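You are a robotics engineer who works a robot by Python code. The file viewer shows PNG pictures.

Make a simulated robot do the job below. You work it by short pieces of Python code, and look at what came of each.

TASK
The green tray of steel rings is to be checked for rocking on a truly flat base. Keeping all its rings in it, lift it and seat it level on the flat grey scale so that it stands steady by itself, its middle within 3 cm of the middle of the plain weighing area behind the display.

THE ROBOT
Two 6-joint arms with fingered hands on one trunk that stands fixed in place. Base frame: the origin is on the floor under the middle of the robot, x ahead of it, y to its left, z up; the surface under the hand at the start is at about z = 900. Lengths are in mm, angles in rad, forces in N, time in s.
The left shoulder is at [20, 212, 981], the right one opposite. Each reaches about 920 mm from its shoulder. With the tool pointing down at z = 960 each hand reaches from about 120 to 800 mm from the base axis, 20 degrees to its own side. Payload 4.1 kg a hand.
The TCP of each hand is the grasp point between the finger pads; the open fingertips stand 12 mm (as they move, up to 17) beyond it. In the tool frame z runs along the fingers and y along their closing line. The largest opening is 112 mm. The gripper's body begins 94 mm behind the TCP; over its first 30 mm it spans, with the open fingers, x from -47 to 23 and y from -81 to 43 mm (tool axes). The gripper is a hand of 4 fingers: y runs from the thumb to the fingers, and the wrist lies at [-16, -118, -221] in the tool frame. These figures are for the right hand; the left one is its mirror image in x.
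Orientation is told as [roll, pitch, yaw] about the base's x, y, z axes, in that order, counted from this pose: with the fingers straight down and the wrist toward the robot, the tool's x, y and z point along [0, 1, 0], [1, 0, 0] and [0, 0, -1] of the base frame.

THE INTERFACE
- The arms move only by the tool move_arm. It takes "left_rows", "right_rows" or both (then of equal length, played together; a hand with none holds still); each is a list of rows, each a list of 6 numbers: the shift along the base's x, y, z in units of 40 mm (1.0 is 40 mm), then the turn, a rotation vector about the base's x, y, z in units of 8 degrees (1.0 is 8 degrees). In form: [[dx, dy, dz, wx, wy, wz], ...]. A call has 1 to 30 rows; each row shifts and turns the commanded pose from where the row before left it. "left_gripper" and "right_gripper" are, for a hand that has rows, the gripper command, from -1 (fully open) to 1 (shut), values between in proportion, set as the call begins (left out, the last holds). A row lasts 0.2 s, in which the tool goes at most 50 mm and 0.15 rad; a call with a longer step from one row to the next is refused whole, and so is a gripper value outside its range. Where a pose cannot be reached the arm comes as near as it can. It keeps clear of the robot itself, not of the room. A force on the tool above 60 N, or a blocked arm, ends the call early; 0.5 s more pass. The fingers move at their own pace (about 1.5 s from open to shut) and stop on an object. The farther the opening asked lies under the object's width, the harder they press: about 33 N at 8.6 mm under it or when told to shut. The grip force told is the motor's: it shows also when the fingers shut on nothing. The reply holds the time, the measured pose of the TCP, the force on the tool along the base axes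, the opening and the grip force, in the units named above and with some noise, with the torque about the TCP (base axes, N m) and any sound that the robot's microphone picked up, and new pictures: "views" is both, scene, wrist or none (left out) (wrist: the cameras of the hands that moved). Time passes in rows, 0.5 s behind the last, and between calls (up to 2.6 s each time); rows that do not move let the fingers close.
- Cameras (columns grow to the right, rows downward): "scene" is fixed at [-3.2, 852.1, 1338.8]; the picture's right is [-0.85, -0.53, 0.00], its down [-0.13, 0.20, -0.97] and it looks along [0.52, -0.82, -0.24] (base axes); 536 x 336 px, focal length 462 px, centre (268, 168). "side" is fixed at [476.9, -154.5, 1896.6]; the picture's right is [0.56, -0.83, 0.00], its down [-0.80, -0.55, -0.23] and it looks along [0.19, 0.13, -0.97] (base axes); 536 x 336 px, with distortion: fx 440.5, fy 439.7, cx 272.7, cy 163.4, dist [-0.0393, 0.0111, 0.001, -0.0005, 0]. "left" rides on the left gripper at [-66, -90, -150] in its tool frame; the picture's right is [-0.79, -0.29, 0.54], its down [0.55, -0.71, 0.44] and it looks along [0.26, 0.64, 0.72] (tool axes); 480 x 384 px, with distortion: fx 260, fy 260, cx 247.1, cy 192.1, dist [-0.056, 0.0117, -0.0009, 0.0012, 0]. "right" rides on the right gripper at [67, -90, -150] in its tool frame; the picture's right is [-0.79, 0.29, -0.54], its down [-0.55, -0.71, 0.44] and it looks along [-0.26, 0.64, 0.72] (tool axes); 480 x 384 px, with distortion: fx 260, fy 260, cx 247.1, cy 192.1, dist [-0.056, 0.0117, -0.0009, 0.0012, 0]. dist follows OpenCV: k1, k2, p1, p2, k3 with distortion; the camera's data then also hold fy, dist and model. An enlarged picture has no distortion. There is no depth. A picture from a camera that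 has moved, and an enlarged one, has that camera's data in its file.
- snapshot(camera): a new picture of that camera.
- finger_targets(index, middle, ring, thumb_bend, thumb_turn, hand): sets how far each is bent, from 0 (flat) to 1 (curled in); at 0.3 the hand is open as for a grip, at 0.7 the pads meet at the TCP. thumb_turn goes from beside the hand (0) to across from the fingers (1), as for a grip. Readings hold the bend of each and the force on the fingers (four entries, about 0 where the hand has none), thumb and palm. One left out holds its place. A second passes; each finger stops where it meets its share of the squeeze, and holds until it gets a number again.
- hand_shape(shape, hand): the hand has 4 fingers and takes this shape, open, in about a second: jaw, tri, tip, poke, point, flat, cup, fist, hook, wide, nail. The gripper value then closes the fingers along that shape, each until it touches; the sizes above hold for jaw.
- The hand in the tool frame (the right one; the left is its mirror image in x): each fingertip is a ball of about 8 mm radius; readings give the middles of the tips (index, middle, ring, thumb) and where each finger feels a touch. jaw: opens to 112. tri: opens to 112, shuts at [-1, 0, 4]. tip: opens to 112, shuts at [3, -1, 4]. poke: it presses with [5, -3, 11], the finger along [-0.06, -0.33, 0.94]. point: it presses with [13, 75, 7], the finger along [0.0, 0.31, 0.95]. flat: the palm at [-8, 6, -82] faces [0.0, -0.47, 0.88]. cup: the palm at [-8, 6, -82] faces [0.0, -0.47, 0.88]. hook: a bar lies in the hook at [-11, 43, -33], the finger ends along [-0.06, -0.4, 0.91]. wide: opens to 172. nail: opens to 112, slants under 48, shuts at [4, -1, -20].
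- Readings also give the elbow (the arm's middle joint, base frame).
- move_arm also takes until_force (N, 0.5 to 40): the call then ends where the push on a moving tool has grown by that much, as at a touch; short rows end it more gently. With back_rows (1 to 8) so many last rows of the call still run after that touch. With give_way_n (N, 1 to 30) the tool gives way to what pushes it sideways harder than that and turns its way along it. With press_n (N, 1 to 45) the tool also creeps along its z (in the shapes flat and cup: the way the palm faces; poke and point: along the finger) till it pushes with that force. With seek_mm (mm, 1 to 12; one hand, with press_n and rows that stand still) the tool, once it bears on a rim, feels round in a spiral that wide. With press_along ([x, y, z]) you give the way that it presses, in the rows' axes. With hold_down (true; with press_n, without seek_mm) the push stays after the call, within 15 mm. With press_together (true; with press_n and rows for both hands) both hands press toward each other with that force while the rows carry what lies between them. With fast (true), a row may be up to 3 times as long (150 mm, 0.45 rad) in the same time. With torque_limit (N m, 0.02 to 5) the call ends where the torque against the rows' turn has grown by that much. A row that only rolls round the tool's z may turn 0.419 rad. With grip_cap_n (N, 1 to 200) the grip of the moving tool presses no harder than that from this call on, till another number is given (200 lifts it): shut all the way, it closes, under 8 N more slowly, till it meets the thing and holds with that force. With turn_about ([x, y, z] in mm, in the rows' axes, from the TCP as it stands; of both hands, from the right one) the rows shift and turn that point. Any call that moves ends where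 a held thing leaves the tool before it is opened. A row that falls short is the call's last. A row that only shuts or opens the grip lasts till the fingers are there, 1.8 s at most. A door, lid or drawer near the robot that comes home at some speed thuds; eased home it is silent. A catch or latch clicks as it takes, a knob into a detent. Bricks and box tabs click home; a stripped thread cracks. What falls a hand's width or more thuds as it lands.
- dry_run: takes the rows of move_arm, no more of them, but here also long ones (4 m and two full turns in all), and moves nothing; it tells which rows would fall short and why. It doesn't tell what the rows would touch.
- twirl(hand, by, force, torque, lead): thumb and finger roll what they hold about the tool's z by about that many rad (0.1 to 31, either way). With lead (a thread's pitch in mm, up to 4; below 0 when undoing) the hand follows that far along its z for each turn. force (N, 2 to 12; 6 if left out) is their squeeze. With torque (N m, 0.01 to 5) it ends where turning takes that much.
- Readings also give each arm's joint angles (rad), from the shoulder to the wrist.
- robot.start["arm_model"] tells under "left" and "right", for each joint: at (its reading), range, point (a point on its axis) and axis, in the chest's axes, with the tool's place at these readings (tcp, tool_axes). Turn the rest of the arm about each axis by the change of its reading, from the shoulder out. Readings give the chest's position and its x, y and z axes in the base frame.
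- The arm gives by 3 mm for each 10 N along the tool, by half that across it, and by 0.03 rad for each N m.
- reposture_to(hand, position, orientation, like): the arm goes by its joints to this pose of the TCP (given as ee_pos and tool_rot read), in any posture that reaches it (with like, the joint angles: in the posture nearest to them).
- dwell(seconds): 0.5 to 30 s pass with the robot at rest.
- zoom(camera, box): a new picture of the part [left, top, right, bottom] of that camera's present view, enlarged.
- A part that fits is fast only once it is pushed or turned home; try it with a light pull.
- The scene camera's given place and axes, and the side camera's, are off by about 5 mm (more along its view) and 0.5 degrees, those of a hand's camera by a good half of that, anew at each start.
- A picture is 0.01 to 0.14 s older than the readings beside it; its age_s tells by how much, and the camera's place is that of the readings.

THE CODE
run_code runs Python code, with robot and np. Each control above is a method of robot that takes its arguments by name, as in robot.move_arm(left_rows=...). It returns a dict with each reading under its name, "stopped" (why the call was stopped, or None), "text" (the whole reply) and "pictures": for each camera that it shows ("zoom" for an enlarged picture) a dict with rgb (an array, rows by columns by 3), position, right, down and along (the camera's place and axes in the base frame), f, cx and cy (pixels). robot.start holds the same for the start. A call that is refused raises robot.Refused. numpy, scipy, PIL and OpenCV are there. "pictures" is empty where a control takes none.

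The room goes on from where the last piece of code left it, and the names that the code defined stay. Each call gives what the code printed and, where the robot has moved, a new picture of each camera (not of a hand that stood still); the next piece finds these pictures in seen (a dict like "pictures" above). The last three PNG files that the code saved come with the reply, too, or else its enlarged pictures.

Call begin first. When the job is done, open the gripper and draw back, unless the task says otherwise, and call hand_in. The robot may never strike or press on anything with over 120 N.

Request:
begin()

```text
The code runs in /workdir/runs/start0.
time_s: 0.0
left_ee_pos: [433.3, 168.1, 1198.0]
left_tool_rot: [0.001, -0.001, -0.119]
left_ft_force: [0.1, 0.1, -0.6]
left_ft_torque: [-0.04, -0.04, -0.01]
left_width: 111.6
left_gripper_force: 0.0
left_shape: jaw
left_bend: [0.3, 0.3, 0.3, 0.3, 0.97]
left_finger forces: [0.1, 0.0, 0.1, 0.1, 0.0, 0.0]
left_fingertips: [[-11.4, 62.7, 3.9], [11.1, 64.2, 4.0], [33.9, 63.2, 0.7], [0.8, -63.5, 0.9]]
left_joint angles: [-0.653, 0.028, 0.0, 1.672, -0.63, 1.105, 0.609]
left_elbow: [55.4, 312.1, 1339.0]
right_ee_pos: [488.2, -299.7, 1163.8]
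right_tool_rot: [0.001, -0.001, -0.117]
right_ft_force: [-0.3, -0.3, -0.7]
right_ft_torque: [0.0, 0.01, 0.0]
right_width: 111.6
right_gripper_force: 0.1
right_shape: jaw
right_bend: [0.3, 0.3, 0.3, 0.3, 0.97]
right_finger forces: [0.0, 0.1, 0.1, 0.0, 0.1, 0.0]
right_fingertips: [[11.9, 63.4, 3.5], [-10.7, 64.9, 4.9], [-34.1, 64.5, 0.1], [0.6, -64.1, 2.3]]
right_joint angles: [-0.297, 0.068, 0.0, 1.614, -0.642, 0.988, 0.529]
right_elbow: [79.3, -321.2, 1333.7]
chest position: [0.2, 1.1, 979.5]
chest axes: [[1.0, 0.0, 0.0], [0.0, 1.0, 0.0], [0.0, 0.0, 1.0]]
at 0 s; pictures: scene, right, left, side
```

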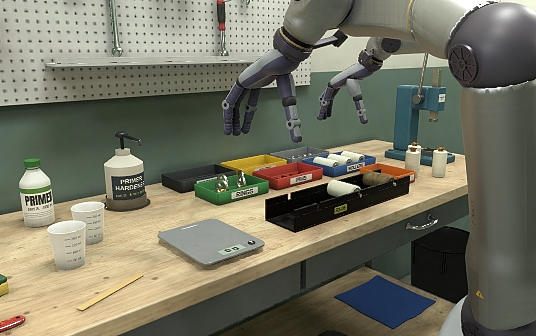

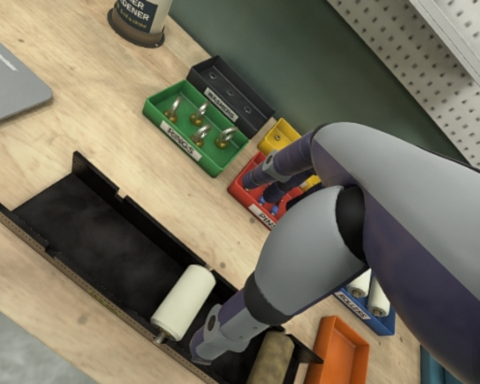

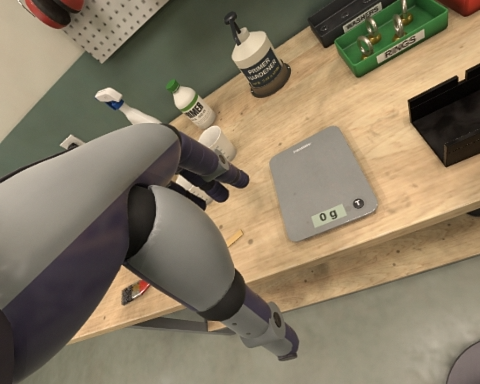

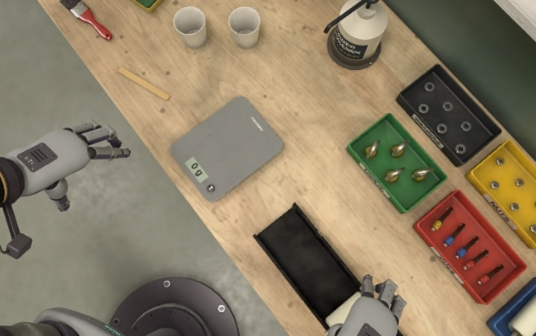

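```python
import numpy as np
from PIL import Image
print(robot.start.keys())
for k,p in robot.start['pictures'].items():
    print(k,{a:(b if a!='rgb' else b.shape) for a,b in p.items()})
print(robot.start['arm_model'])
z1=robot.zoom(camera='side',box=[330,95,470,225])
z2=robot.zoom(camera='side',box=[155,85,300,215])
z3=robot.zoom(camera='scene',box=[150,140,310,240])
for z in (z1,z2,z3):
    print({a:(b if a!='rgb' else b.shape) for a,b in z['pictures']['zoom'].items()})
```

```text
dict_keys(['stopped', 'text', 'time_s', 'left_ee_pos', 'left_tool_rot', 'left_ft_force', 'left_ft_torque', 'left_width', 'left_gripper_force', 'left_shape', 'left_bend', 'left_finger forces', 'left_fingertips', 'left_joint angles', 'left_elbow', 'right_ee_pos', 'right_tool_rot', 'right_ft_force', 'right_ft_torque', 'right_width', 'right_gripper_force', 'right_shape', 'right_bend', 'right_finger forces', 'right_fingertips', 'right_joint angles', 'right_elbow', 'chest position', 'chest axes', 'pictures', 'arm_model'])
scene {'position': array([  -3.2,  852.1, 1338.8]), 'right': array([-0.8456, -0.5337,  0.    ]), 'down': array([-0.1293,  0.2048, -0.9702]), 'along': array([ 0.5179, -0.8205, -0.2422]), 'f': 461.6, 'cx': 268.0, 'cy': 168.0, 'age_s': 0.11, 'rgb': (336, 536, 3)}
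right {'position': array([ 406.1, -222.9, 1314.4]), 'right': array([ 0.1925, -0.8195,  0.5398]), 'down': array([-0.7706, -0.4667, -0.434 ]), 'along': array([ 0.6076, -0.3324, -0.7213]), 'f': 260.0, 'cx': 247.1, 'cy': 192.1, 'fy': 260.0, 'dist': array([-0.056 ,  0.0117, -0.0009,  0.0012,  0.    ]), 'model': 'radial', 'age_s': 0.096, 'rgb': (384, 480, 3)}
left {'position': array([ 336.3,  111.8, 1348.5]), 'right': array([-0.377 , -0.7543, -0.5374]), 'down': array([-0.6394,  0.6318, -0.4383]), 'along': array([ 0.6701,  0.1784, -0.7205]), 'f': 260.0, 'cx': 247.1, 'cy': 192.1, 'fy': 260.0, 'dist': array([-0.056 ,  0.0117, -0.0009,  0.0012,  0.    ]), 'model': 'radial', 'age_s': 0.114, 'rgb': (384, 480, 3)}
side {'position': array([ 476.9, -154.5, 1896.6]), 'right': array([ 0.5635, -0.8261,  0.    ]), 'down': array([-0.8042, -0.5485, -0.2291]), 'along': array([ 0.1893,  0.1291, -0.9734]), 'f': 440.5, 'cx': 272.7, 'cy': 163.4, 'fy': 439.7, 'dist': array([-0.0393,  0.0111,  0.001 , -0.0005,  0.    ]), 'model': 'radial', 'age_s': 0.112, 'rgb': (336, 536, 3)}
{'left': {'at': [-0.65188, 0.02793, 0.0, 1.67255, -0.63076, 1.10549, 0.60999], 'range': [[-2.25147, 2.25147], [-1.46608, 2.05949], [0.0, 0.0], [0.03491, 2.56563], [-2.86234, 2.86234], [-2.00713, 2.00713], [-3.00197, 3.00197]], 'point': [[20.0, 156.6, -151.4], [20.0, 211.9, 0.0], [22.5, 248.4, 105.5], [57.1, 312.5, 358.3], [131.7, 267.5, 400.7], [316.6, 198.7, 438.5], [358.6, 193.6, 382.7]], 'axis': [[0.0, 0.3429, 0.9394], [0.6067, 0.7467, -0.2726], [0.0, 0.0, 0.0], [0.6067, 0.7467, -0.2726], [-0.7883, 0.6095, -0.0848], [0.5506, 0.7601, 0.345], [-0.5992, 0.0721, 0.7974]], 'slides': [False, False, False, False, False, False, False], 'tcp': [432.5, 168.0, 217.4], 'tool_axes': [[0.1184, 0.993, -0.0009], [0.993, -0.1184, 0.0021],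 [0.002, -0.0011, -1.0]]}, 'right': {'at': [-0.29671, 0.06877, 0.0, 1.61495, -0.64263, 0.98751, 0.52901], 'range': [[-2.25147, 2.25147], [-1.46608, 2.05949], [0.0, 0.0], [0.03491, 2.56563], [-2.86234, 2.86234], [-2.00713, 2.00713], [-3.00197, 3.00197]], 'point': [[20.0, -156.6, -151.4], [20.0, -211.9, 0.0], [27.3, -248.0, 105.4], [79.1, -321.4, 352.7], [168.4, -304.7, 386.5], [368.5, -301.8, 404.3], [410.3, -306.8, 348.4]], 'axis': [[0.0, 0.3429, -0.9394], [-0.2923, 0.8983, 0.3279], [0.0, 0.0, 0.0], [-0.2923, 0.8983, 0.3279], [0.9503, 0.3115, -0.0062], [-0.2985, 0.9048, -0.3037], [0.5976, -0.0709, -0.7987]], 'slides': [False, False, False, False, False, False, False], 'tcp': [487.8, -299.4, 182.9], 'tool_axes': [[0.1178, 0.993, 0.0], [0.9931, -0.1178, 0.0], [0.0, 0.0, -1.0]]}}
{'position': array([ 476.9, -154.5, 1896.6]), 'right': array([ 0.5635, -0.8261,  0.    ]), 'down': array([-0.8042, -0.5485, -0.2291]), 'along': array([ 0.1893,  0.1291, -0.9734]), 'f': 1112.1, 'cx': -55.9, 'cy': 174.8, 'age_s': 0.112, 'rgb': (332, 536, 3)}
{'position': array([ 476.9, -154.5, 1896.6]), 'right': array([ 0.5635, -0.8261,  0.    ]), 'down': array([-0.8042, -0.5485, -0.2291]), 'along': array([ 0.1893,  0.1291, -0.9734]), 'f': 1117.9, 'cx': 383.0, 'cy': 200.3, 'age_s': 0.112, 'rgb': (332, 536, 3)}
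{'position': array([  -3.2,  852.1, 1338.8]), 'right': array([-0.8456, -0.5337,  0.    ]), 'down': array([-0.1293,  0.2048, -0.9702]), 'along': array([ 0.5179, -0.8205, -0.2422]), 'f': 1546.3, 'cx': 395.3, 'cy': 94.3, 'age_s': 0.11, 'rgb': (336, 536, 3)}
at 0 s; pictures: 002_zoom.png, 003_zoom.png, 004_zoom.png
```

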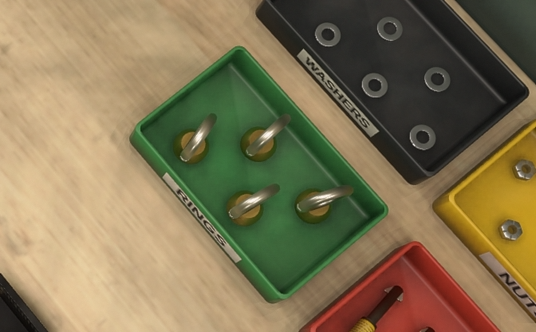

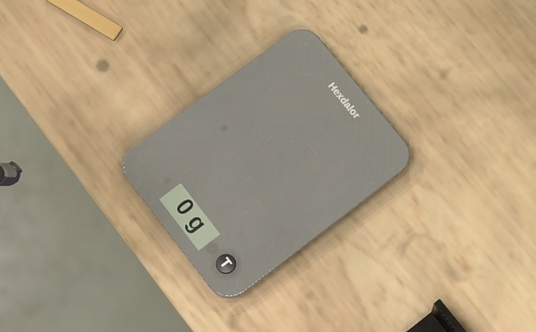

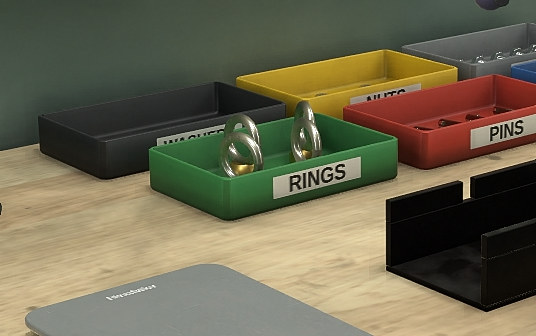

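```python
import cv2
def ray(p,u,v):
    fx=p['f']; fy=p.get('fy',fx)
    if 'dist' in p:
        K=np.array([[fx,0,p['cx']],[0,fy,p['cy']],[0,0,1]])
        x,y=cv2.undistortPoints(np.array([[[u,v]]],float),K,np.array(p['dist'],float))[0,0]
    else:
        x=(u-p['cx'])/fx; y=(v-p['cy'])/fy
    d=np.array(p['right'])*x+np.array(p['down'])*y+np.array(p['along'])
    return np.array(p['position'],float),d/np.linalg.norm(d)
def onz(p,u,v,z):
    o,d=ray(p,u,v); return o+d*(z-o[2])/d[2]
def tri(*obs):
    A=np.zeros((3,3));b=np.zeros(3);R=[]
    for p,u,v in obs:
        o,d=ray(p,u,v);M=np.eye(3)-np.outer(d,d);A+=M;b+=M@o;R.append((o,M))
    X=np.linalg.solve(A,b)
    return X,[round(float(np.linalg.norm(M@(X-o))),1) for o,M in R]
def proj(p,X):
    X=np.atleast_2d(np.array(X,float))-np.array(p['position'])
    c=np.stack([X@np.array(p['right']),X@np.array(p['down']),X@np.array(p['along'])],1)
    fx=p['f']; fy=p.get('fy',fx)
    K=np.array([[fx,0,p['cx']],[0,fy,p['cy']],[0,0,1]])
    return cv2.projectPoints(c,np.zeros(3),np.zeros(3),K,np.array(p.get('dist',np.zeros(5)),float))[0][:,0]
np.set_printoptions(precision=1,suppress=True)
Z1,Z2,Z3=[z['pictures']['zoom'] for z in (z1,z2,z3)]
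# tray rim corners: near-left, far-left, far-right, near-right
for a,b in [((134,130),(226,180)),((239,47),(150,149)),((387,209),(317,113)),((279,297),(398,138))]:
    print(tri((Z1,*a),(Z3,*b)))
z4=robot.zoom(camera='left',box=[325,0,460,90])
z5=robot.zoom(camera='right',box=[130,60,270,190])
z6=robot.zoom(camera='scene',box=[145,200,285,285])
Z4,Z5,Z6=[z['pictures']['zoom'] for z in (z4,z5,z6)]
```

```text
(array([ 792.8, -142.9,  946.3]), [2.9, 2.9])
(array([ 911.4, -180.3,  946.7]), [2.3, 2.3])
(array([ 854.4, -363.4,  948.5]), [1.4, 1.4])
(array([ 734.8, -324.4,  949.9]), [1.4, 1.4])
at 0 s; pictures: 005_zoom.png, 006_zoom.png, 007_zoom.png
```

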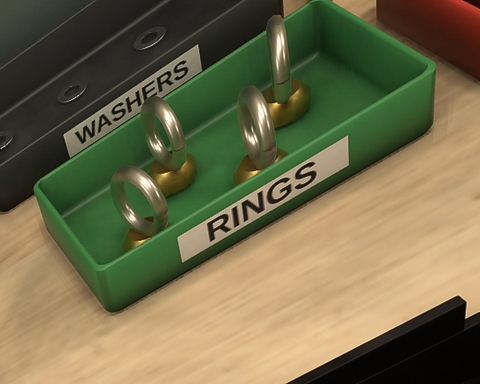

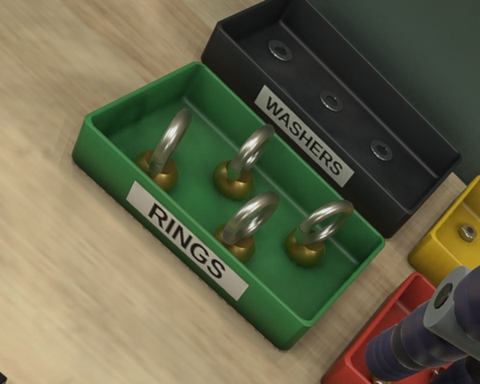

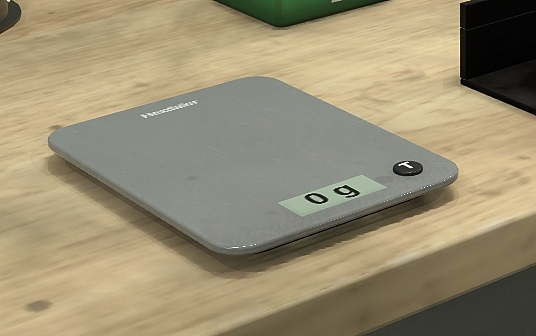

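```python
print('tray rim')
for a,b,c,d in [((134,130),(226,180),(104,271),(87,118)),((239,47),(150,149),(36,186),(197,63)),((387,209),(317,113),(322,0),(383,241)),((279,297),(398,138),(434,64),(306,325))]:
    print(tri((Z1,*a),(Z3,*b),(Z4,*c),(Z5,*d)), tri((Z4,*c),(Z5,*d)))
print('bottom')
print(tri((Z3,227,220),(Z4,112,311),(Z5,74,160)))
print(tri((Z3,397,177),(Z4,432,129),(Z5,286,350)))
print('scale T',tri((Z2,226,264),(Z6,408,166)))
print('logo',tri((Z2,344,101),(Z6,170,108)))
print('disp')
for a,b in [((160,200),(302,217)),((180,183),(278,201)),((220,234),(362,175)),((200,250),(387,188))]:
    print(tri((Z2,*a),(Z6,*b)))
z7=robot.zoom(camera='left',box=[255,115,395,250]);Z7=z7['pictures']['zoom']
z8=robot.zoom(camera='side',box=[230,150,536,336]);Z8=z8['pictures']['zoom']
```

```text
tray rim
(array([ 794.7, -144. ,  943.6]), [3.5, 3.5, 3.8, 3.7]) (array([ 805. , -145.7,  933.9]), [0.1, 0.1])
(array([ 912.8, -180.1,  943.2]), [2.3, 4.0, 4.9, 4.1]) (array([ 925.6, -181.7,  932.5]), [2.1, 2.1])
(array([ 855.6, -363.7,  944. ]), [1.5, 4.4, 5.2, 3.3]) (array([ 868.3, -370.4,  931.4]), [0.9, 0.9])
(array([ 736.4, -325.2,  947.1]), [2.2, 2.5, 5.8, 4.5]) (array([ 748.1, -332.1,  934.5]), [3.1, 3.1])
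bottom
(array([ 799. , -145.6,  905.5]), [3.6, 4.9, 5.4])
(array([ 741.2, -329. ,  906.1]), [3.7, 5.7, 3.9])
scale T (array([541.2,  56.3, 927.2]), [1.2, 1.2])
logo (array([724. ,  57.1, 925.4]), [1.7, 1.7])
disp
(array([554.9, 140. , 924.1]), [1.2, 1.2])
(array([577.1, 133.8, 926. ]), [0.8, 0.8])
(array([559.9,  77. , 924.8]), [0.9, 0.9])
(array([538.1,  83.1, 924.2]), [0.7, 0.7])
at 0 s; pictures: 008_zoom.png, 009_zoom.png
```

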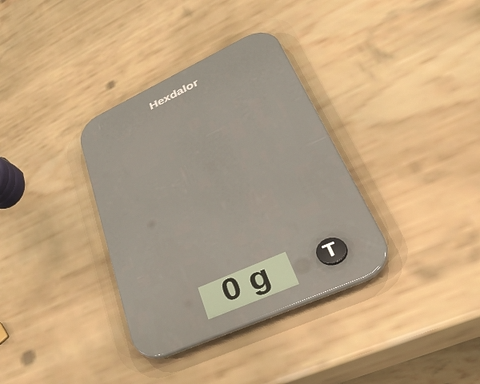

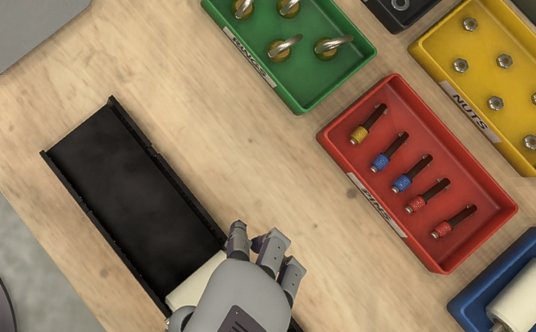

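```python
from scipy.spatial.transform import Rotation as Rot
R0=np.array([[0,1,0],[1,0,0],[0,0,-1.]]).T
S=dict(robot.start)
def RR(rpy): return Rot.from_euler('xyz',rpy).as_matrix()@R0
def upd(r):
    for k,v in r.items():
        if k not in('pictures','text'): S[k]=v
    return r
def pose(h): return np.array(S[h+'_ee_pos'],float),RR(S[h+'_tool_rot'])
def mkrows(h,p=None,rpy=None,step=25,astep=0.08,frm=None,ease=False):
    p0,Ra=frm if frm else pose(h)
    dp=np.zeros(3) if p is None else np.array(p,float)-p0
    w=np.zeros(3) if rpy is None else Rot.from_matrix(RR(rpy)@Ra.T).as_rotvec()
    n=max(1,int(np.ceil(max(np.linalg.norm(dp)/step,np.linalg.norm(w)/astep))))
    if ease:
        n=min(30,int(np.ceil(n*1.5))+1); s=np.diff((1-np.cos(np.linspace(0,np.pi,n+1)))/2)
    else:
        n=min(n,30); s=np.ones(n)/n
    return [list(map(float,np.r_[dp/40,w/np.radians(8)]*k)) for k in s]
def rep(h,r=None):
    ks=['ee_pos','tool_rot','ft_force','ft_torque','width','gripper_force','finger forces']
    print('t',S['time_s'],'stopped',S.get('stopped'),{k:np.array(S[h+'_'+k]).tolist() for k in ks})
def go(h,p=None,rpy=None,step=25,astep=0.08,ease=False,grip=None,**kw):
    a={h+'_rows':mkrows(h,p,rpy,step,astep,ease=ease)}
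    if grip is not None: a[h+'_gripper']=grip
    r=upd(robot.move_arm(**a,**kw)); rep(h); return r
def dry(h,p,rpy):
    r=robot.dry_run(**{h+'_rows':mkrows(h,p,rpy,40,0.12)}); print(p,rpy,r['text'])
dry('right',[830,-255,920],[0,0,-0.31])
dry('right',[830,-255,920],[0,-0.15,-0.31])
dry('right',[790,-243,920],[0,0,-0.31])
dry('right',[770,-236,920],[0,0,-0.31])
dry('right',[750,-230,1000],[0,0,-0.31])
dry('right',[660,75,1000],[0,0,-0.28])
print('black tray',onz(Z1,258,10,945),onz(Z1,420,178,945))
print('red',onz(Z8,392,74,945),onz(Z8,320,134,945),onz(Z8,444,272,945))
print('trough',onz(Z8,111,97,960),onz(Z8,41,153,960),onz(Z8,225,235,960))
sc=robot.start['pictures']['scene']
print(tri((Z8,111,97),(Z3,387,200)))
for a,b,c in [((200,135),(138,190),(172,135)),((268,132),(163,125),(252,145)),((255,200),(257,120),(250,212)),((325,198),(278,50),(328,216))]:
    print('ring',tri((Z1,*a),(Z4,*b),(Z5,*c)))
```

```text
[830, -255, 920] [0, 0, -0.31] right hand would fall short: row 10, 11 (row 10: the arm is stretched; short by 33.0 mm and 0.017 rad; no clear posture reaches the last pose from here; it does with the tool turned by [0.244, -0.471, 0.0] rad about the base axes)
right fingertips at the last pose, as now bent (base frame): [[894.0, -262.0, 915.0], [887.0, -284.0, 915.0], [880.0, -306.0, 919.0], [769.0, -235.0, 917.0]]
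[830, -255, 920] [0, -0.15, -0.31] right hand would fall short: row 11 (row 11: the arm is stretched; short by 16.0 mm and 0.0 rad; no clear posture reaches the last pose from here; it does with the tool turned by [-0.087, -0.244, 0.0] rad about the base axes)
right fingertips at the last pose, as now bent (base frame): [[893.0, -262.0, 925.0], [887.0, -284.0, 925.0], [880.0, -306.0, 929.0], [770.0, -235.0, 908.0]]
[790, -243, 920] [0, 0, -0.31] right hand would fall short: row 10 (row 10: the arm is stretched; short by 9.0 mm and 0.0 rad; no clear posture reaches the last pose from here; it does with the tool turned by [0.122, -0.227, 0.0] rad about the base axes)
right fingertips at the last pose, as now bent (base frame): [[853.0, -250.0, 915.0], [847.0, -272.0, 915.0], [840.0, -294.0, 919.0], [729.0, -223.0, 918.0]]
[770, -236, 920] [0, 0, -0.31] every row is in reach
right fingertips at the last pose, as now bent (base frame): [[833.0, -243.0, 915.0], [827.0, -265.0, 915.0], [820.0, -287.0, 919.0], [709.0, -216.0, 918.0]]
[750, -230, 1000] [0, 0, -0.31] every row is in reach
right fingertips at the last pose, as now bent (base frame): [[813.0, -238.0, 995.0], [807.0, -260.0, 995.0], [800.0, -282.0, 1000.0], [688.0, -210.0, 998.0]]
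[660, 75, 1000] [0, 0, -0.28] right hand would fall short: row 12 (row 12: the arm would meet the other arm; short by 20.0 mm and 0.0 rad; another posture of the arm reaches the last pose)
right fingertips at the last pose, as now bent (base frame): [[723.0, 69.0, 996.0], [718.0, 47.0, 996.0], [711.0, 25.0, 1000.0], [598.0, 93.0, 998.0]]
black tray [ 950.5 -177.6  945. ] [ 895.2 -375.3  945. ]
red [ 839.7 -396.   945. ] [ 722.4 -358.5  945. ] [ 663.5 -563.7  945. ]
trough [ 612.1 -118.2  960. ] [506.8 -85.7 960. ] [ 551.  -321.9  960. ]
(array([ 613.3, -117.2,  966.8]), [2.5, 2.5])
ring (array([ 820.5, -194.3,  949.2]), [2.4, 4.3, 2.2])
ring (array([ 856.9, -243. ,  948.7]), [2.2, 3.4, 1.9])
ring (array([ 798.2, -263.5,  947.3]), [3.0, 4.2, 1.3])
ring (array([ 834.7, -313.5,  949.2]), [3.7, 4.9, 2.4])
at 0 s; pictures: scene, side
```

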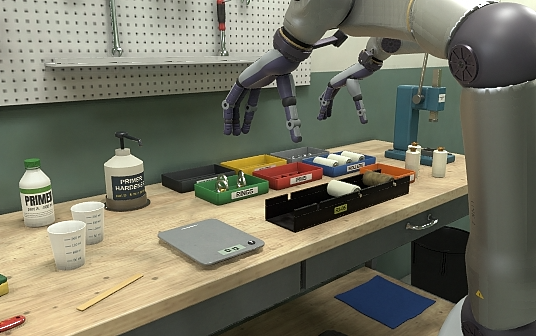

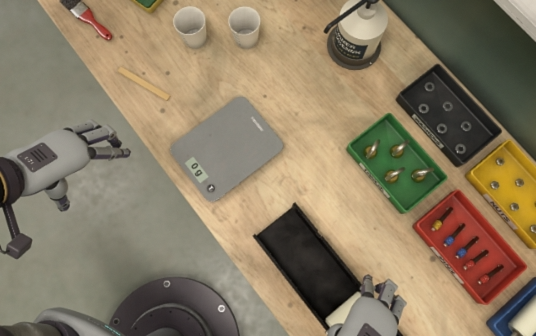

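```python
dry('left',[400,400,1200],[0,0,-0.12])
go('left',[400,400,1200],[0,0,-0.12],step=30)
r=go('right',[660,-200,1080],[0,0,-0.31],step=25,views='wrist')
A1=r['pictures']['right']
print(proj(A1,[[795,-144,940],[913,-180,940],[856,-364,940],[736,-325,940]]))
```

```text
[400, 400, 1200] [0, 0, -0.12] every row is in reach
left fingertips at the last pose, as now bent (base frame): [[460.0, 381.0, 1196.0], [464.0, 404.0, 1196.0], [467.0, 426.0, 1200.0], [335.0, 408.0, 1198.0]]
t 2.1 stopped None {'ee_pos': [399.6, 400.8, 1197.8], 'tool_rot': [-0.004, -0.003, -0.119], 'ft_force': [-0.4, 0.6, -1.0], 'ft_torque': [0.02, 0.01, -0.02], 'width': 111.6, 'gripper_force': 0.2, 'finger forces': [0.0, 0.1, 0.0, 0.1, 0.1, 0.1]}
t 4.4 stopped None {'ee_pos': [659.8, -198.1, 1078.7], 'tool_rot': [-0.002, 0.006, -0.309], 'ft_force': [0.3, 0.8, -0.4], 'ft_torque': [-0.04, 0.0, -0.03], 'width': 111.7, 'gripper_force': 0.1, 'finger forces': [0.0, 0.1, 0.0, 0.1, 0.1, 0.1]}
[[153.1 166.1]
 [192.6 115. ]
 [284.6 182.6]
 [267.4 241.8]]
at 4 s; pictures: scene, right, left, side
```

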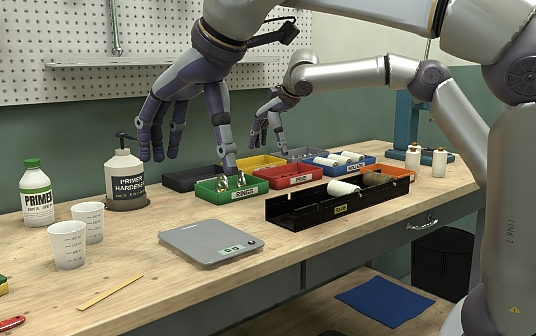

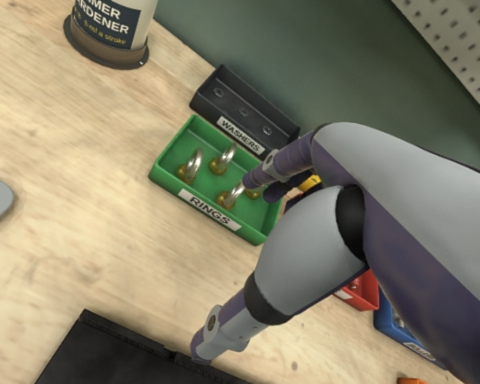

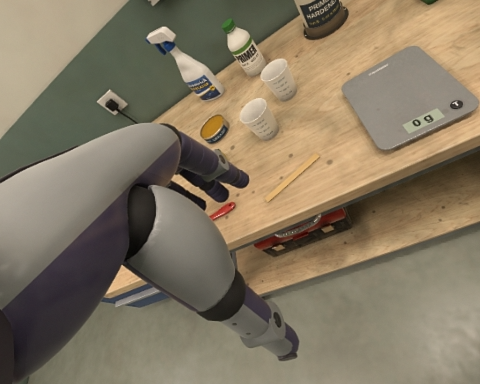

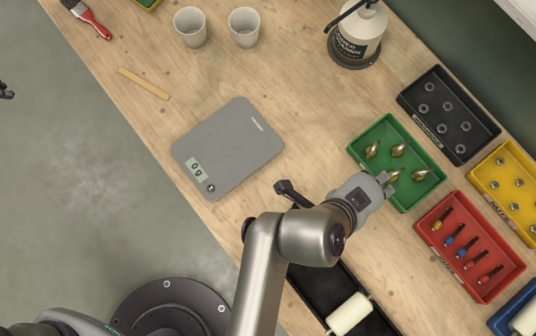

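```python
def zoomat(cam,P,m=20,pic=None):
    pic=pic or robot.snapshot(camera=cam)['pictures'][cam]
    q=proj(pic,P);H,W=pic['rgb'].shape[:2]
    b=[max(0,q[:,0].min()-m),max(0,q[:,1].min()-m),min(W,q[:,0].max()+m),min(H,q[:,1].max()+m)]
    return robot.zoom(camera=cam,box=[int(x) for x in b])['pictures']['zoom']
TP=[[795,-144,940],[913,-180,940],[856,-364,940],[736,-325,940],[795,-144,900],[736,-325,900]]
go('right',[640,-300,1070],[0,0,-0.31])
B1=zoomat('right',TP,12)
go('right',[745,-350,1050],[0,0,-0.31])
B2=zoomat('right',TP,12)
print(proj(B1,TP),proj(B2,TP))
```

```text
t 5.8 stopped None {'ee_pos': [638.8, -300.3, 1072.1], 'tool_rot': [0.007, -0.003, -0.317], 'ft_force': [0.3, 0.5, -0.4], 'ft_torque': [-0.01, 0.02, 0.0], 'width': 111.7, 'gripper_force': 0.0, 'finger forces': [0.0, 0.0, 0.0, 0.0, 0.0, 0.1]}
t 7.2 stopped None {'ee_pos': [725.7, -341.3, 1051.5], 'tool_rot': [-0.004, -0.003, -0.307], 'ft_force': [-0.2, 0.3, 0.4], 'ft_torque': [0.02, -0.01, -0.01], 'width': 111.7, 'gripper_force': 0.1, 'finger forces': [0.1, 0.1, 0.1, 0.0, 0.0, 0.1]}
[[ 58.7 136.3]
 [193.1  34.2]
 [432.  204.7]
 [367.2 332.5]
 [ 56.5 181.8]
 [341.3 356.8]] [[-16.6 145.6]
 [165.   28.1]
 [410.2 194.7]
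 [330.6 341.6]
 [ -0.3 186.3]
 [310.1 356.3]]
at 7 s; pictures: scene, right, side, 023_zoom.png, 026_zoom.png
```

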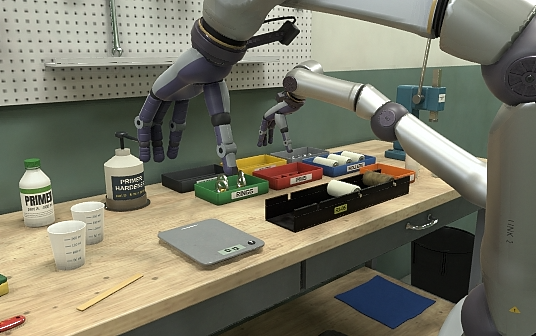

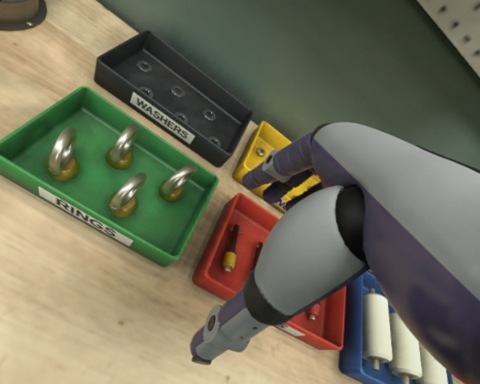

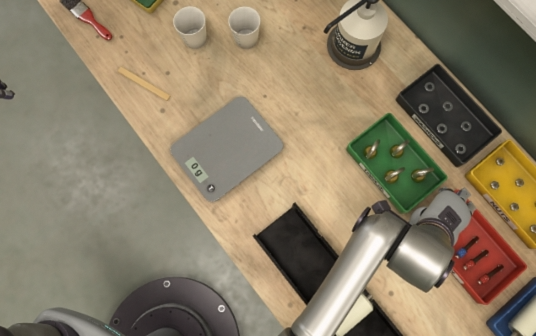

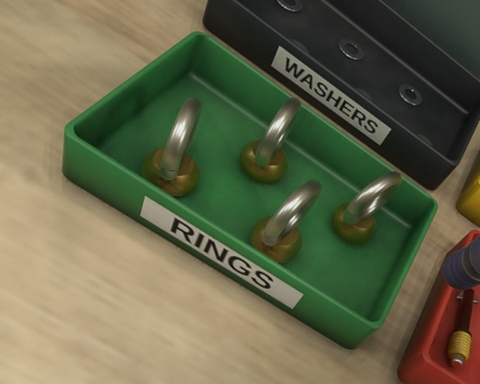

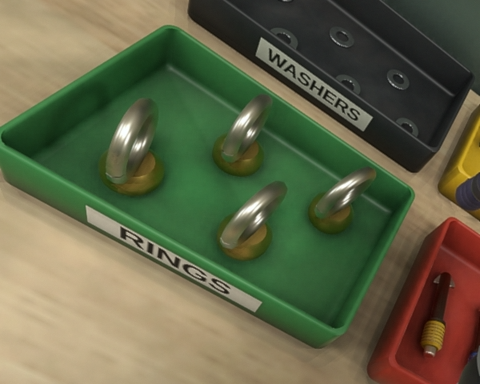

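```python
L={'B1':[(145,197),(303,294),(296,310),(140,215)],'B2':[(86,206),(262,302),(255,312),(88,222)],'Z5':[(136,181),(249,285),(238,300),(127,198)],
'Z4':[(177,237),(348,136),(349,167),(184,262)],'Z3':[(273,177),(360,157),(360,177),(273,198)],'Z1':[(168,173),(242,258),(236,263),(162,179)]}
G=globals()
for names in (['B1','B2','Z5'],['B1','B2','Z5','Z4'],['B1','B2','Z5','Z4','Z3','Z1'],['Z3','Z1']):
    print(names)
    for i in range(4): print('  ',tri(*[(G[n],*L[n][i]) for n in names]))
Rm={'B1':[(67,128),(197,33),(436,201),(375,327)],'B2':[(0,133),(170,27),(413,191),(340,333)],'Z5':[(87,118),(197,63),(383,241),(306,325)],'Z4':[(104,271),(36,186),(322,0),(434,64)]}
for i in range(4): print('rim',tri(*[(G[n],*Rm[n][i]) for n in Rm]))
print(S['right_joint angles'])
```

```text
['B1', 'B2', 'Z5']
   (array([ 782.4, -189.8,  931.1]), [0.5, 1.2, 1.5])
   (array([ 753.9, -285.2,  929.8]), [0.6, 1.1, 1.0])
   (array([ 752.5, -285.9,  912.4]), [1.5, 1.8, 0.6])
   (array([ 782.4, -189.6,  912.5]), [0.7, 0.8, 1.2])
['B1', 'B2', 'Z5', 'Z4']
   (array([ 785.4, -188.9,  928.6]), [0.7, 1.7, 2.3, 3.4])
   (array([ 756.1, -285. ,  927.9]), [0.9, 1.8, 1.7, 3.3])
   (array([ 756.5, -286. ,  907. ]), [2.7, 2.3, 1.0, 3.5])
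   (array([ 785. , -188.8,  909.6]), [0.3, 1.5, 1.7, 2.2])
['B1', 'B2', 'Z5', 'Z4', 'Z3', 'Z1']
   (array([ 779.9, -189.2,  936. ]), [0.9, 0.8, 3.3, 6.0, 3.8, 3.0])
   (array([ 750.9, -283. ,  935.9]), [0.8, 0.7, 3.2, 5.6, 3.4, 2.4])
   (array([ 750.6, -283.7,  916.3]), [2.7, 0.9, 2.6, 6.6, 3.9, 3.3])
   (array([ 779.4, -188.8,  917.2]), [1.1, 1.4, 2.7, 5.3, 3.8, 4.1])
['Z3', 'Z1']
   (array([ 778. , -189. ,  939.7]), [2.3, 2.3])
   (array([ 749.1, -282.4,  939.6]), [1.8, 1.8])
   (array([ 748.4, -282.5,  920.4]), [2.5, 2.5])
   (array([ 776.7, -187.8,  920.8]), [3.0, 3.0])
rim (array([ 805.5, -144.9,  934.7]), [1.0, 1.5, 1.3, 1.1])
rim (array([ 922.7, -180.9,  934.1]), [0.2, 1.1, 2.0, 2.5])
rim (array([ 867.4, -370. ,  932.3]), [1.5, 1.1, 1.0, 0.9])
rim (array([ 743.8, -330.2,  937.7]), [1.1, 1.0, 2.3, 4.4])
[-0.087, 0.937, 0.0, 0.445, -0.571, 1.162, 0.346]
at 7 s; pictures: none, as the robot has not moved
```

```python
YAW=-0.295
go('right',[690,-200,1050],[0,0,YAW])
go('right',[690,-200,1050],[0,0,YAW])
def hs(h='right'):
    print(S[h+'_shape'],S[h+'_bend'],S[h+'_fingertips'],S[h+'_width'])
upd(robot.hand_shape(shape='wide',hand='right'));hs()
W1=robot.zoom(camera='scene',box=[230,90,340,180])['pictures']['zoom']
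upd(robot.move_arm(right_rows=[[0]*6]*4,right_gripper=-0.5));hs()
W2=robot.zoom(camera='scene',box=[230,90,340,180])['pictures']['zoom']
upd(robot.hand_shape(shape='point',hand='right'));hs()
W3=robot.zoom(camera='scene',box=[230,90,340,180])['pictures']['zoom']
```

```text
t 8.9 stopped None {'ee_pos': [688.3, -199.3, 1053.5], 'tool_rot': [-0.004, -0.002, -0.295], 'ft_force': [0.0, -0.5, -0.5], 'ft_torque': [-0.03, -0.02, -0.02], 'width': 111.7, 'gripper_force': 0.0, 'finger forces': [0.1, 0.0, 0.0, 0.0, 0.1, 0.1]}
t 9.5 stopped None {'ee_pos': [690.1, -200.9, 1049.0], 'tool_rot': [0.002, 0.007, -0.293], 'ft_force': [-0.2, -0.6, -0.6], 'ft_torque': [0.04, 0.0, 0.01], 'width': 111.7, 'gripper_force': 0.1, 'finger forces': [0.0, 0.1, 0.1, 0.1, 0.0, 0.1]}
wide [0.13, 0.16, 0.11, 0.0, 1.0] [[15.2, 91.7, -19.2], [-10.9, 90.4, -15.7], [-37.1, 92.8, -22.1], [0.0, -92.6, -16.5]] 170.4
wide [0.27, 0.26, 0.25, 0.08, 0.98] [[13.1, 71.7, -1.7], [-11.4, 71.7, -0.5], [-35.2, 72.6, -5.4], [0.1, -71.5, -2.1]] 128.8
point [0.24, 0.98, 0.95, 1.0, 0.58] [[13.1, 74.2, -2.1], [-11.4, -23.7, -45.1], [-26.7, -26.2, -47.4], [20.1, 35.8, -29.6]] 0.0
at 15 s; pictures: scene, right, side, 031_zoom.png, 033_zoom.png, 035_zoom.png
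```

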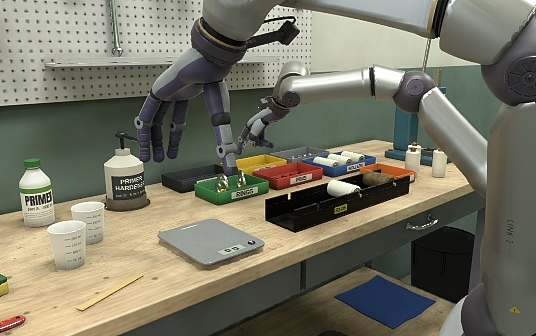

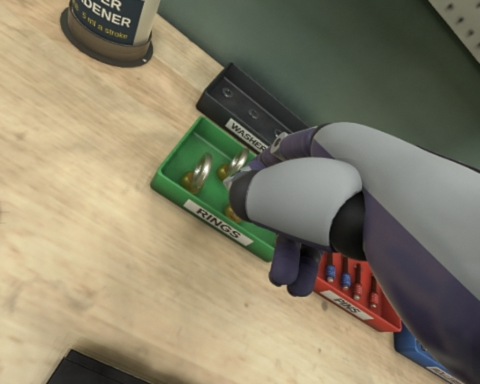

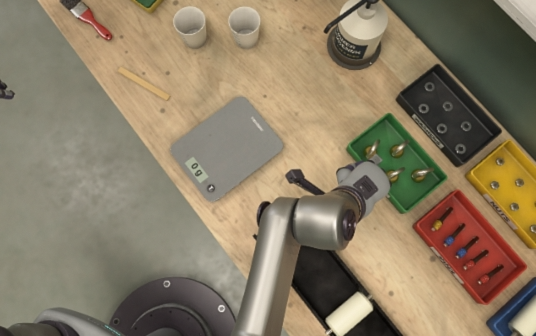

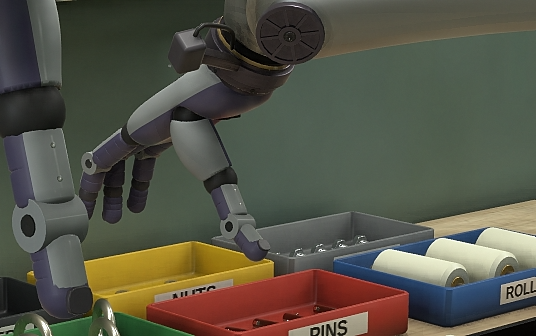

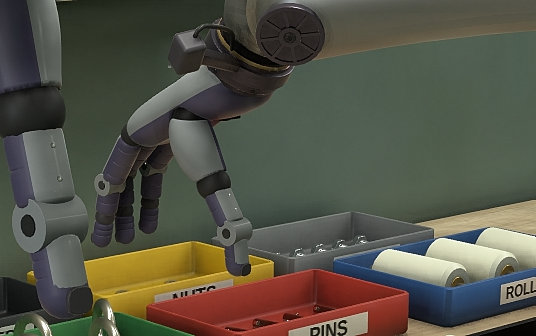

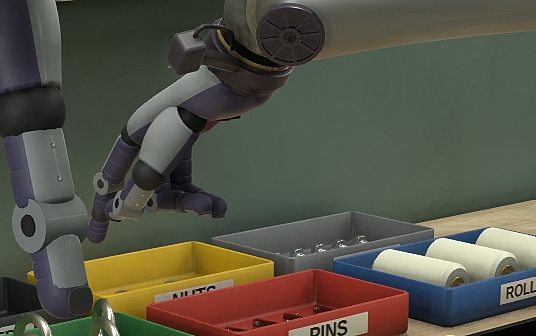

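```python
U=np.array([np.cos(YAW),np.sin(YAW),0]);V=np.array([-np.sin(YAW),np.cos(YAW),0]);O=np.array([769.,-237.5,0])
def uv(X): return np.array([(X-O)@U,(X-O)@V,X[2]])
def XYZ(u,v,z): return O+U*u+V*v+np.array([0,0,z])
Bs={'B1':[(171,171),(264,161),(276,238),(354,222)],'B2':[(131,172),(238,154),(245,237),(331,213)],'Z5':[(156,173),(234,180),(235,244),(306,248)],'Z1':[(191,147),(259,145),(243,208),(314,206)]}
for i in range(4):
    X,e=tri(*[(G[n],*Bs[n][i]) for n in Bs]);print('base',X,uv(X),e)
for n in ['B1','B2','Z5','Z4']:
    print(n,[uv(onz(G[n],*q,936)) for q in Rm[n]])
print('Z1',[uv(onz(Z1,*q,936)) for q in [(134,130),(239,47),(387,209),(279,297)]])
upd(robot.finger_targets(index=0.28,middle=0.28,hand='right'));hs()
go('right',XYZ(-53,20,1000),[0,0,YAW])
go('right',XYZ(-53,20,1000),[0,0,YAW])
def tips(h='right'):
    p,R=pose(h);return p+np.array(S[h+'_fingertips'])@R.T
print([uv(t) for t in tips()])
W3=robot.zoom(camera='scene',box=[190,110,310,210])['pictures']['zoom']
```

```text
base [ 817.8 -196.3  913.9] [ 34.7  53.6 913.9] [1.9, 1.2, 2.4, 1.2]
base [ 853.6 -245.8  915.6] [ 83.4  16.6 915.6] [1.3, 1.8, 2.2, 1.0]
base [ 795.7 -265.6  915.4] [ 33.7 -19.1 915.4] [1.7, 1.5, 2.6, 2.3]
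base [ 833.7 -316.1  913.2] [ 84.8 -56.4 913.2] [1.7, 1.6, 2.2, 1.3]
B1 [array([  7.7,  99.6, 936. ]), array([128.7,  97.8, 936. ]), array([130.5, -98.2, 936. ]), array([  3. , -97.1, 936. ])]
B2 [array([  8.6,  99.9, 936. ]), array([127.6,  97.9, 936. ]), array([128.1, -97.2, 936. ]), array([  2.5, -96.7, 936. ])]
Z5 [array([  5.6,  97.2, 936. ]), array([126. ,  95.9, 936. ]), array([126.5, -98.4, 936. ]), array([  2. , -97.6, 936. ])]
Z4 [array([  5.3,  98.8, 936. ]), array([131.9,  99.8, 936. ]), array([128.1, -95.2, 936. ]), array([ 10.3, -96. , 936. ])]
Z1 [array([ -3.5,  96.2, 936. ]), array([122.7,  95.5, 936. ]), array([122.8, -97.9, 936. ]), array([ -4.2, -95.4, 936. ])]
fingers [0.29, 0.72, 1.0, 1.0, 0.87] [[12.1, 65.7, 2.7], [-10.6, 9.9, -5.9], [-26.7, -26.8, -55.7], [20.3, 34.7, -29.6]] 30.5
t 17.2 stopped None {'ee_pos': [724.5, -203.0, 1001.0], 'tool_rot': [-0.003, 0.002, -0.294], 'ft_force': [0.2, 0.6, -0.7], 'ft_torque': [0.0, 0.01, 0.0], 'width': 30.6, 'gripper_force': 0.1, 'finger forces': [0.1, 0.0, 0.1, 0.0, 0.0, 0.0]}
t 17.7 stopped None {'ee_pos': [724.9, -203.4, 999.4], 'tool_rot': [-0.003, 0.001, -0.294], 'ft_force': [0.4, 1.1, -0.1], 'ft_torque': [0.01, -0.03, 0.0], 'width': 30.7, 'gripper_force': 0.1, 'finger forces': [0.0, 0.0, 0.0, 0.0, 0.0, 0.0]}
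[array([ 14.6,  31.9, 996.2]), array([ 15.2,   9. , 995.8]), array([ -78.8,   -6.8, 1055.2]), array([ -17.4,   40.2, 1028.9])]
at 18 s; pictures: scene, right, side, 040_zoom.png
```

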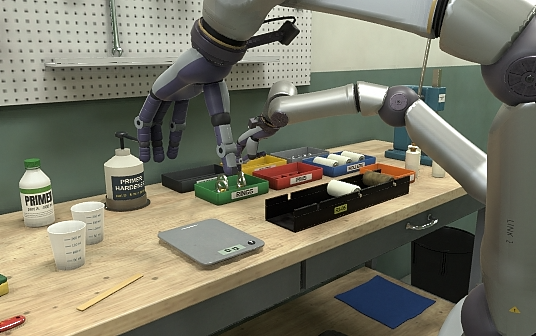

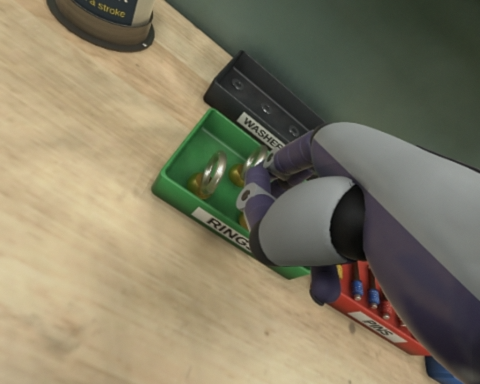

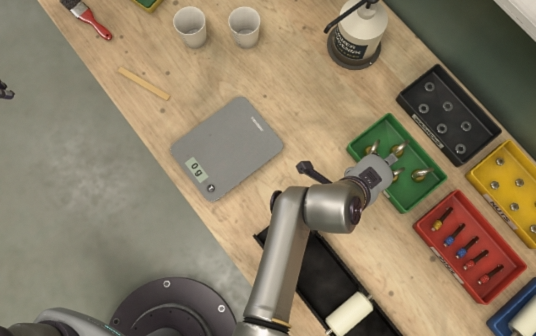

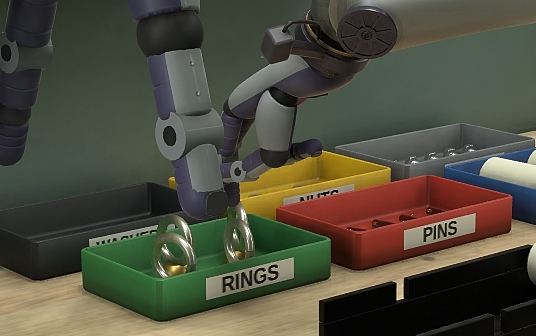

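```python
dry('left',[430,400,1290],[0,0,-0.7])
go('left',[430,400,1290],[0,0,-0.7],step=25)
go('right',XYZ(-51,17,955),[0,0,YAW],step=10,until_force=3)
print([uv(t) for t in tips()])
W3=robot.zoom(camera='scene',box=[190,130,280,210])['pictures']['zoom']
print(proj(W3,tips()))
W4=robot.zoom(camera='right',box=[120,80,330,300])['pictures']['zoom']
print(proj(W4,tips()))
```

```text
[430, 400, 1290] [0, 0, -0.7] left hand would fall short: row 5 (row 5: joint 5 at its end (1 is at the shoulder); short by 18.0 mm and 0.105 rad; no clear posture reaches the last pose from here; it does with the tool turned by [0.401, -0.332, 0.0] rad about the base axes)
left fingertips at the last pose, as now bent (base frame): [[469.0, 350.0, 1288.0], [485.0, 367.0, 1288.0], [500.0, 384.0, 1291.0], [380.0, 441.0, 1290.0]]
t 19.7 stopped None {'ee_pos': [423.0, 400.0, 1274.0], 'tool_rot': [-0.002, -0.002, -0.594], 'ft_force': [-0.4, -0.1, 0.1], 'ft_torque': [-0.03, -0.01, 0.0], 'width': 111.7, 'gripper_force': 0.1, 'finger forces': [0.1, 0.1, 0.1, 0.0, 0.0, 0.0]}
t 22.0 stopped None {'ee_pos': [724.2, -206.2, 953.1], 'tool_rot': [0.002, -0.002, -0.298], 'ft_force': [-0.6, -0.9, 0.4], 'ft_torque': [0.02, -0.01, 0.03], 'width': 30.7, 'gripper_force': 0.0, 'finger forces': [0.0, 0.0, 0.1, 0.0, 0.1, 0.1]}
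[array([ 14.8,  28.7, 950.2]), array([ 15.3,   5.8, 949.6]), array([ -79. ,   -9.8, 1008.7]), array([-17.3,  37.1, 982.8])]
[[262.2 238.1]
 [287.3 232.8]
 [388.4 174.5]
 [279.4 204.9]]
[[287.7 168.3]
 [321.8 192.8]
 [412.4 355.9]
 [294.6 171. ]]
at 22 s; pictures: scene, right, left, side, 045_zoom.png, 046_zoom.png
```

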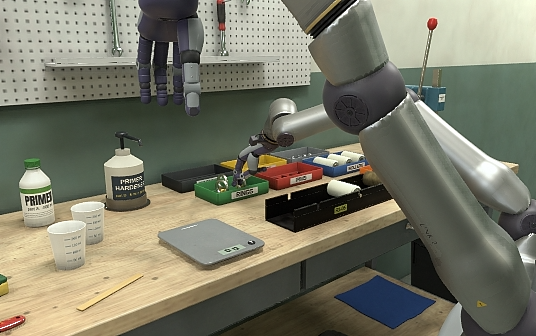

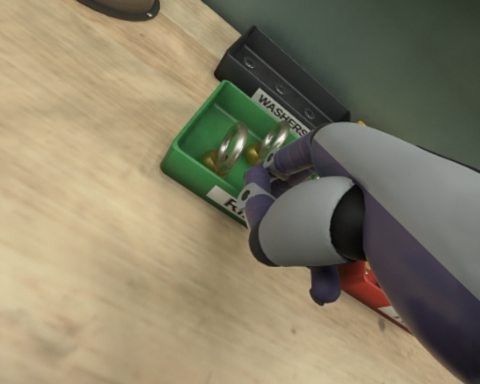

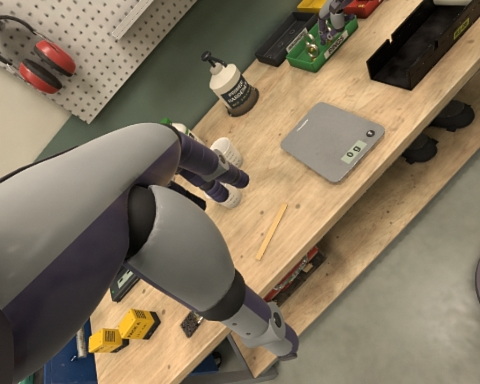

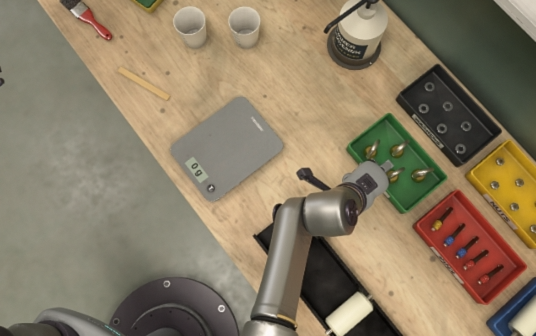

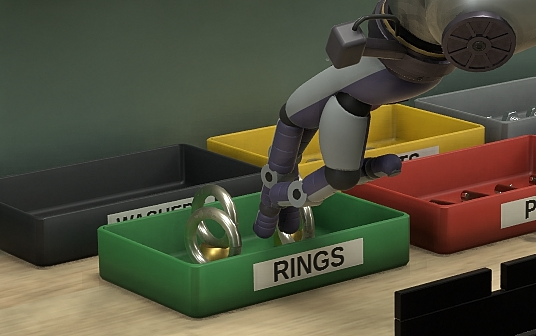

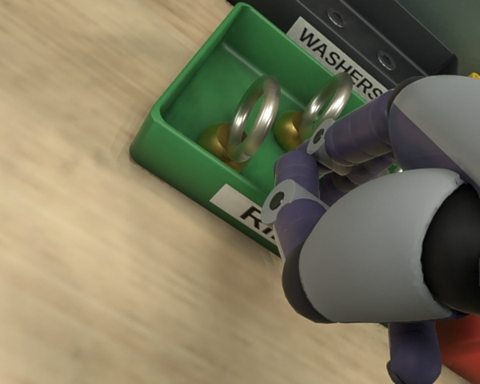

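```python
go('right',XYZ(-48,17.5,952),[0,0,YAW],step=5)
go('right',XYZ(-48,17.5,927),[0,0,YAW],step=4,until_force=2.5)
print([uv(t) for t in tips()])
W3=robot.zoom(camera='scene',box=[190,130,280,210])['pictures']['zoom']
W4=robot.zoom(camera='right',box=[120,60,330,280])['pictures']['zoom']
```

```text
t 22.6 stopped None {'ee_pos': [727.3, -206.5, 953.2], 'tool_rot': [0.002, -0.002, -0.298], 'ft_force': [0.6, 0.0, 0.1], 'ft_torque': [0.01, -0.01, -0.01], 'width': 30.7, 'gripper_force': 0.0, 'finger forces': [0.1, 0.0, 0.0, 0.0, 0.0, 0.0]}
t 24.5 stopped None {'ee_pos': [729.5, -206.3, 927.7], 'tool_rot': [0.002, -0.005, -0.288], 'ft_force': [-0.5, -0.8, 0.7], 'ft_torque': [-0.02, -0.04, -0.03], 'width': 30.9, 'gripper_force': 0.3, 'finger forces': [0.2, 0.1, 0.0, 0.0, 0.1, 0.0]}
[array([ 19.8,  30.8, 925. ]), array([ 20.5,   7.9, 924.4]), array([-73.8,  -8.6, 983.2]), array([-12.5,  38.9, 957.5])]
at 25 s; pictures: scene, right, side, 050_zoom.png, 051_zoom.png
```

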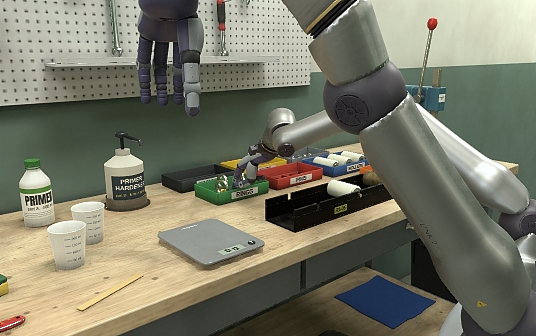

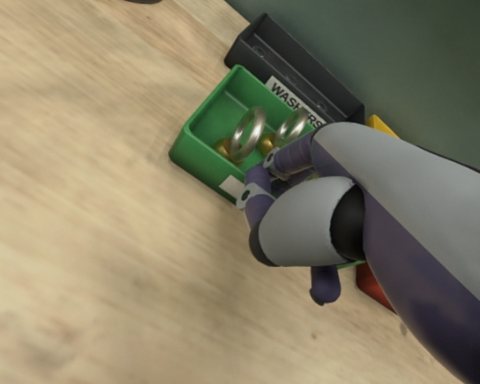

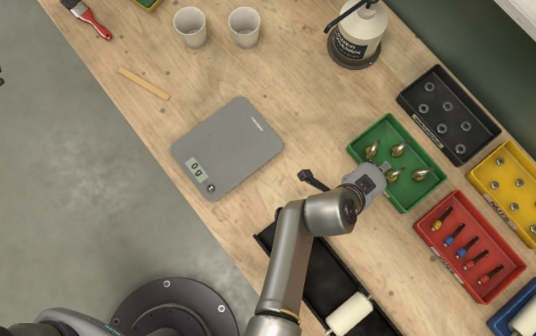

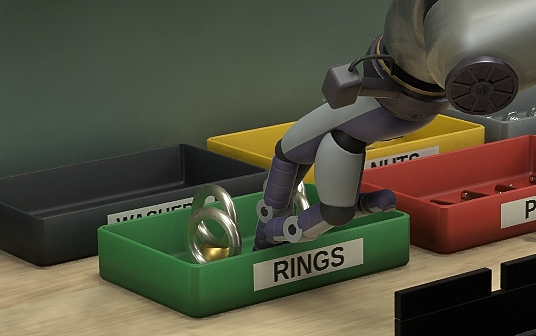

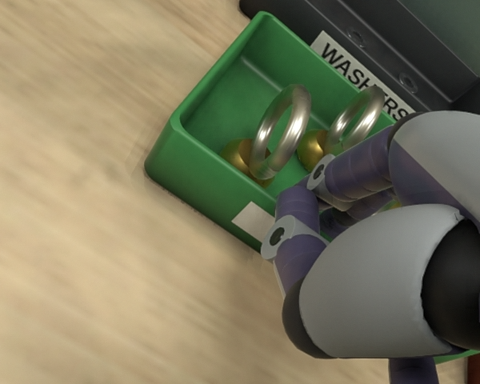

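```python
d=(-U+0.25*V);d/=np.linalg.norm(d)
row=list(map(float,np.r_[d*2.5/40,0,0,0]))
upd(robot.move_arm(right_rows=[row]*14,until_force=10));rep('right')
print([uv(t) for t in tips()])
W3=robot.zoom(camera='scene',box=[190,130,290,215])['pictures']['zoom']
W4=robot.zoom(camera='side',box=[310,95,470,235])['pictures']['zoom']
```

```text
t 27.8 stopped None {'ee_pos': [699.7, -187.5, 926.7], 'tool_rot': [0.002, -0.005, -0.288], 'ft_force': [-0.8, 0.1, 0.0], 'ft_torque': [0.04, 0.0, 0.04], 'width': 32.2, 'gripper_force': 0.1, 'finger forces': [0.1, 0.0, 0.0, 0.0, 0.1, 0.0]}
[array([-10.5,  40.9, 926.2]), array([-13.5,  17.3, 923.4]), array([-107.7,    0.7,  982.2]), array([-46.4,  48.2, 956.5])]
at 28 s; pictures: scene, right, side, 054_zoom.png, 055_zoom.png
```

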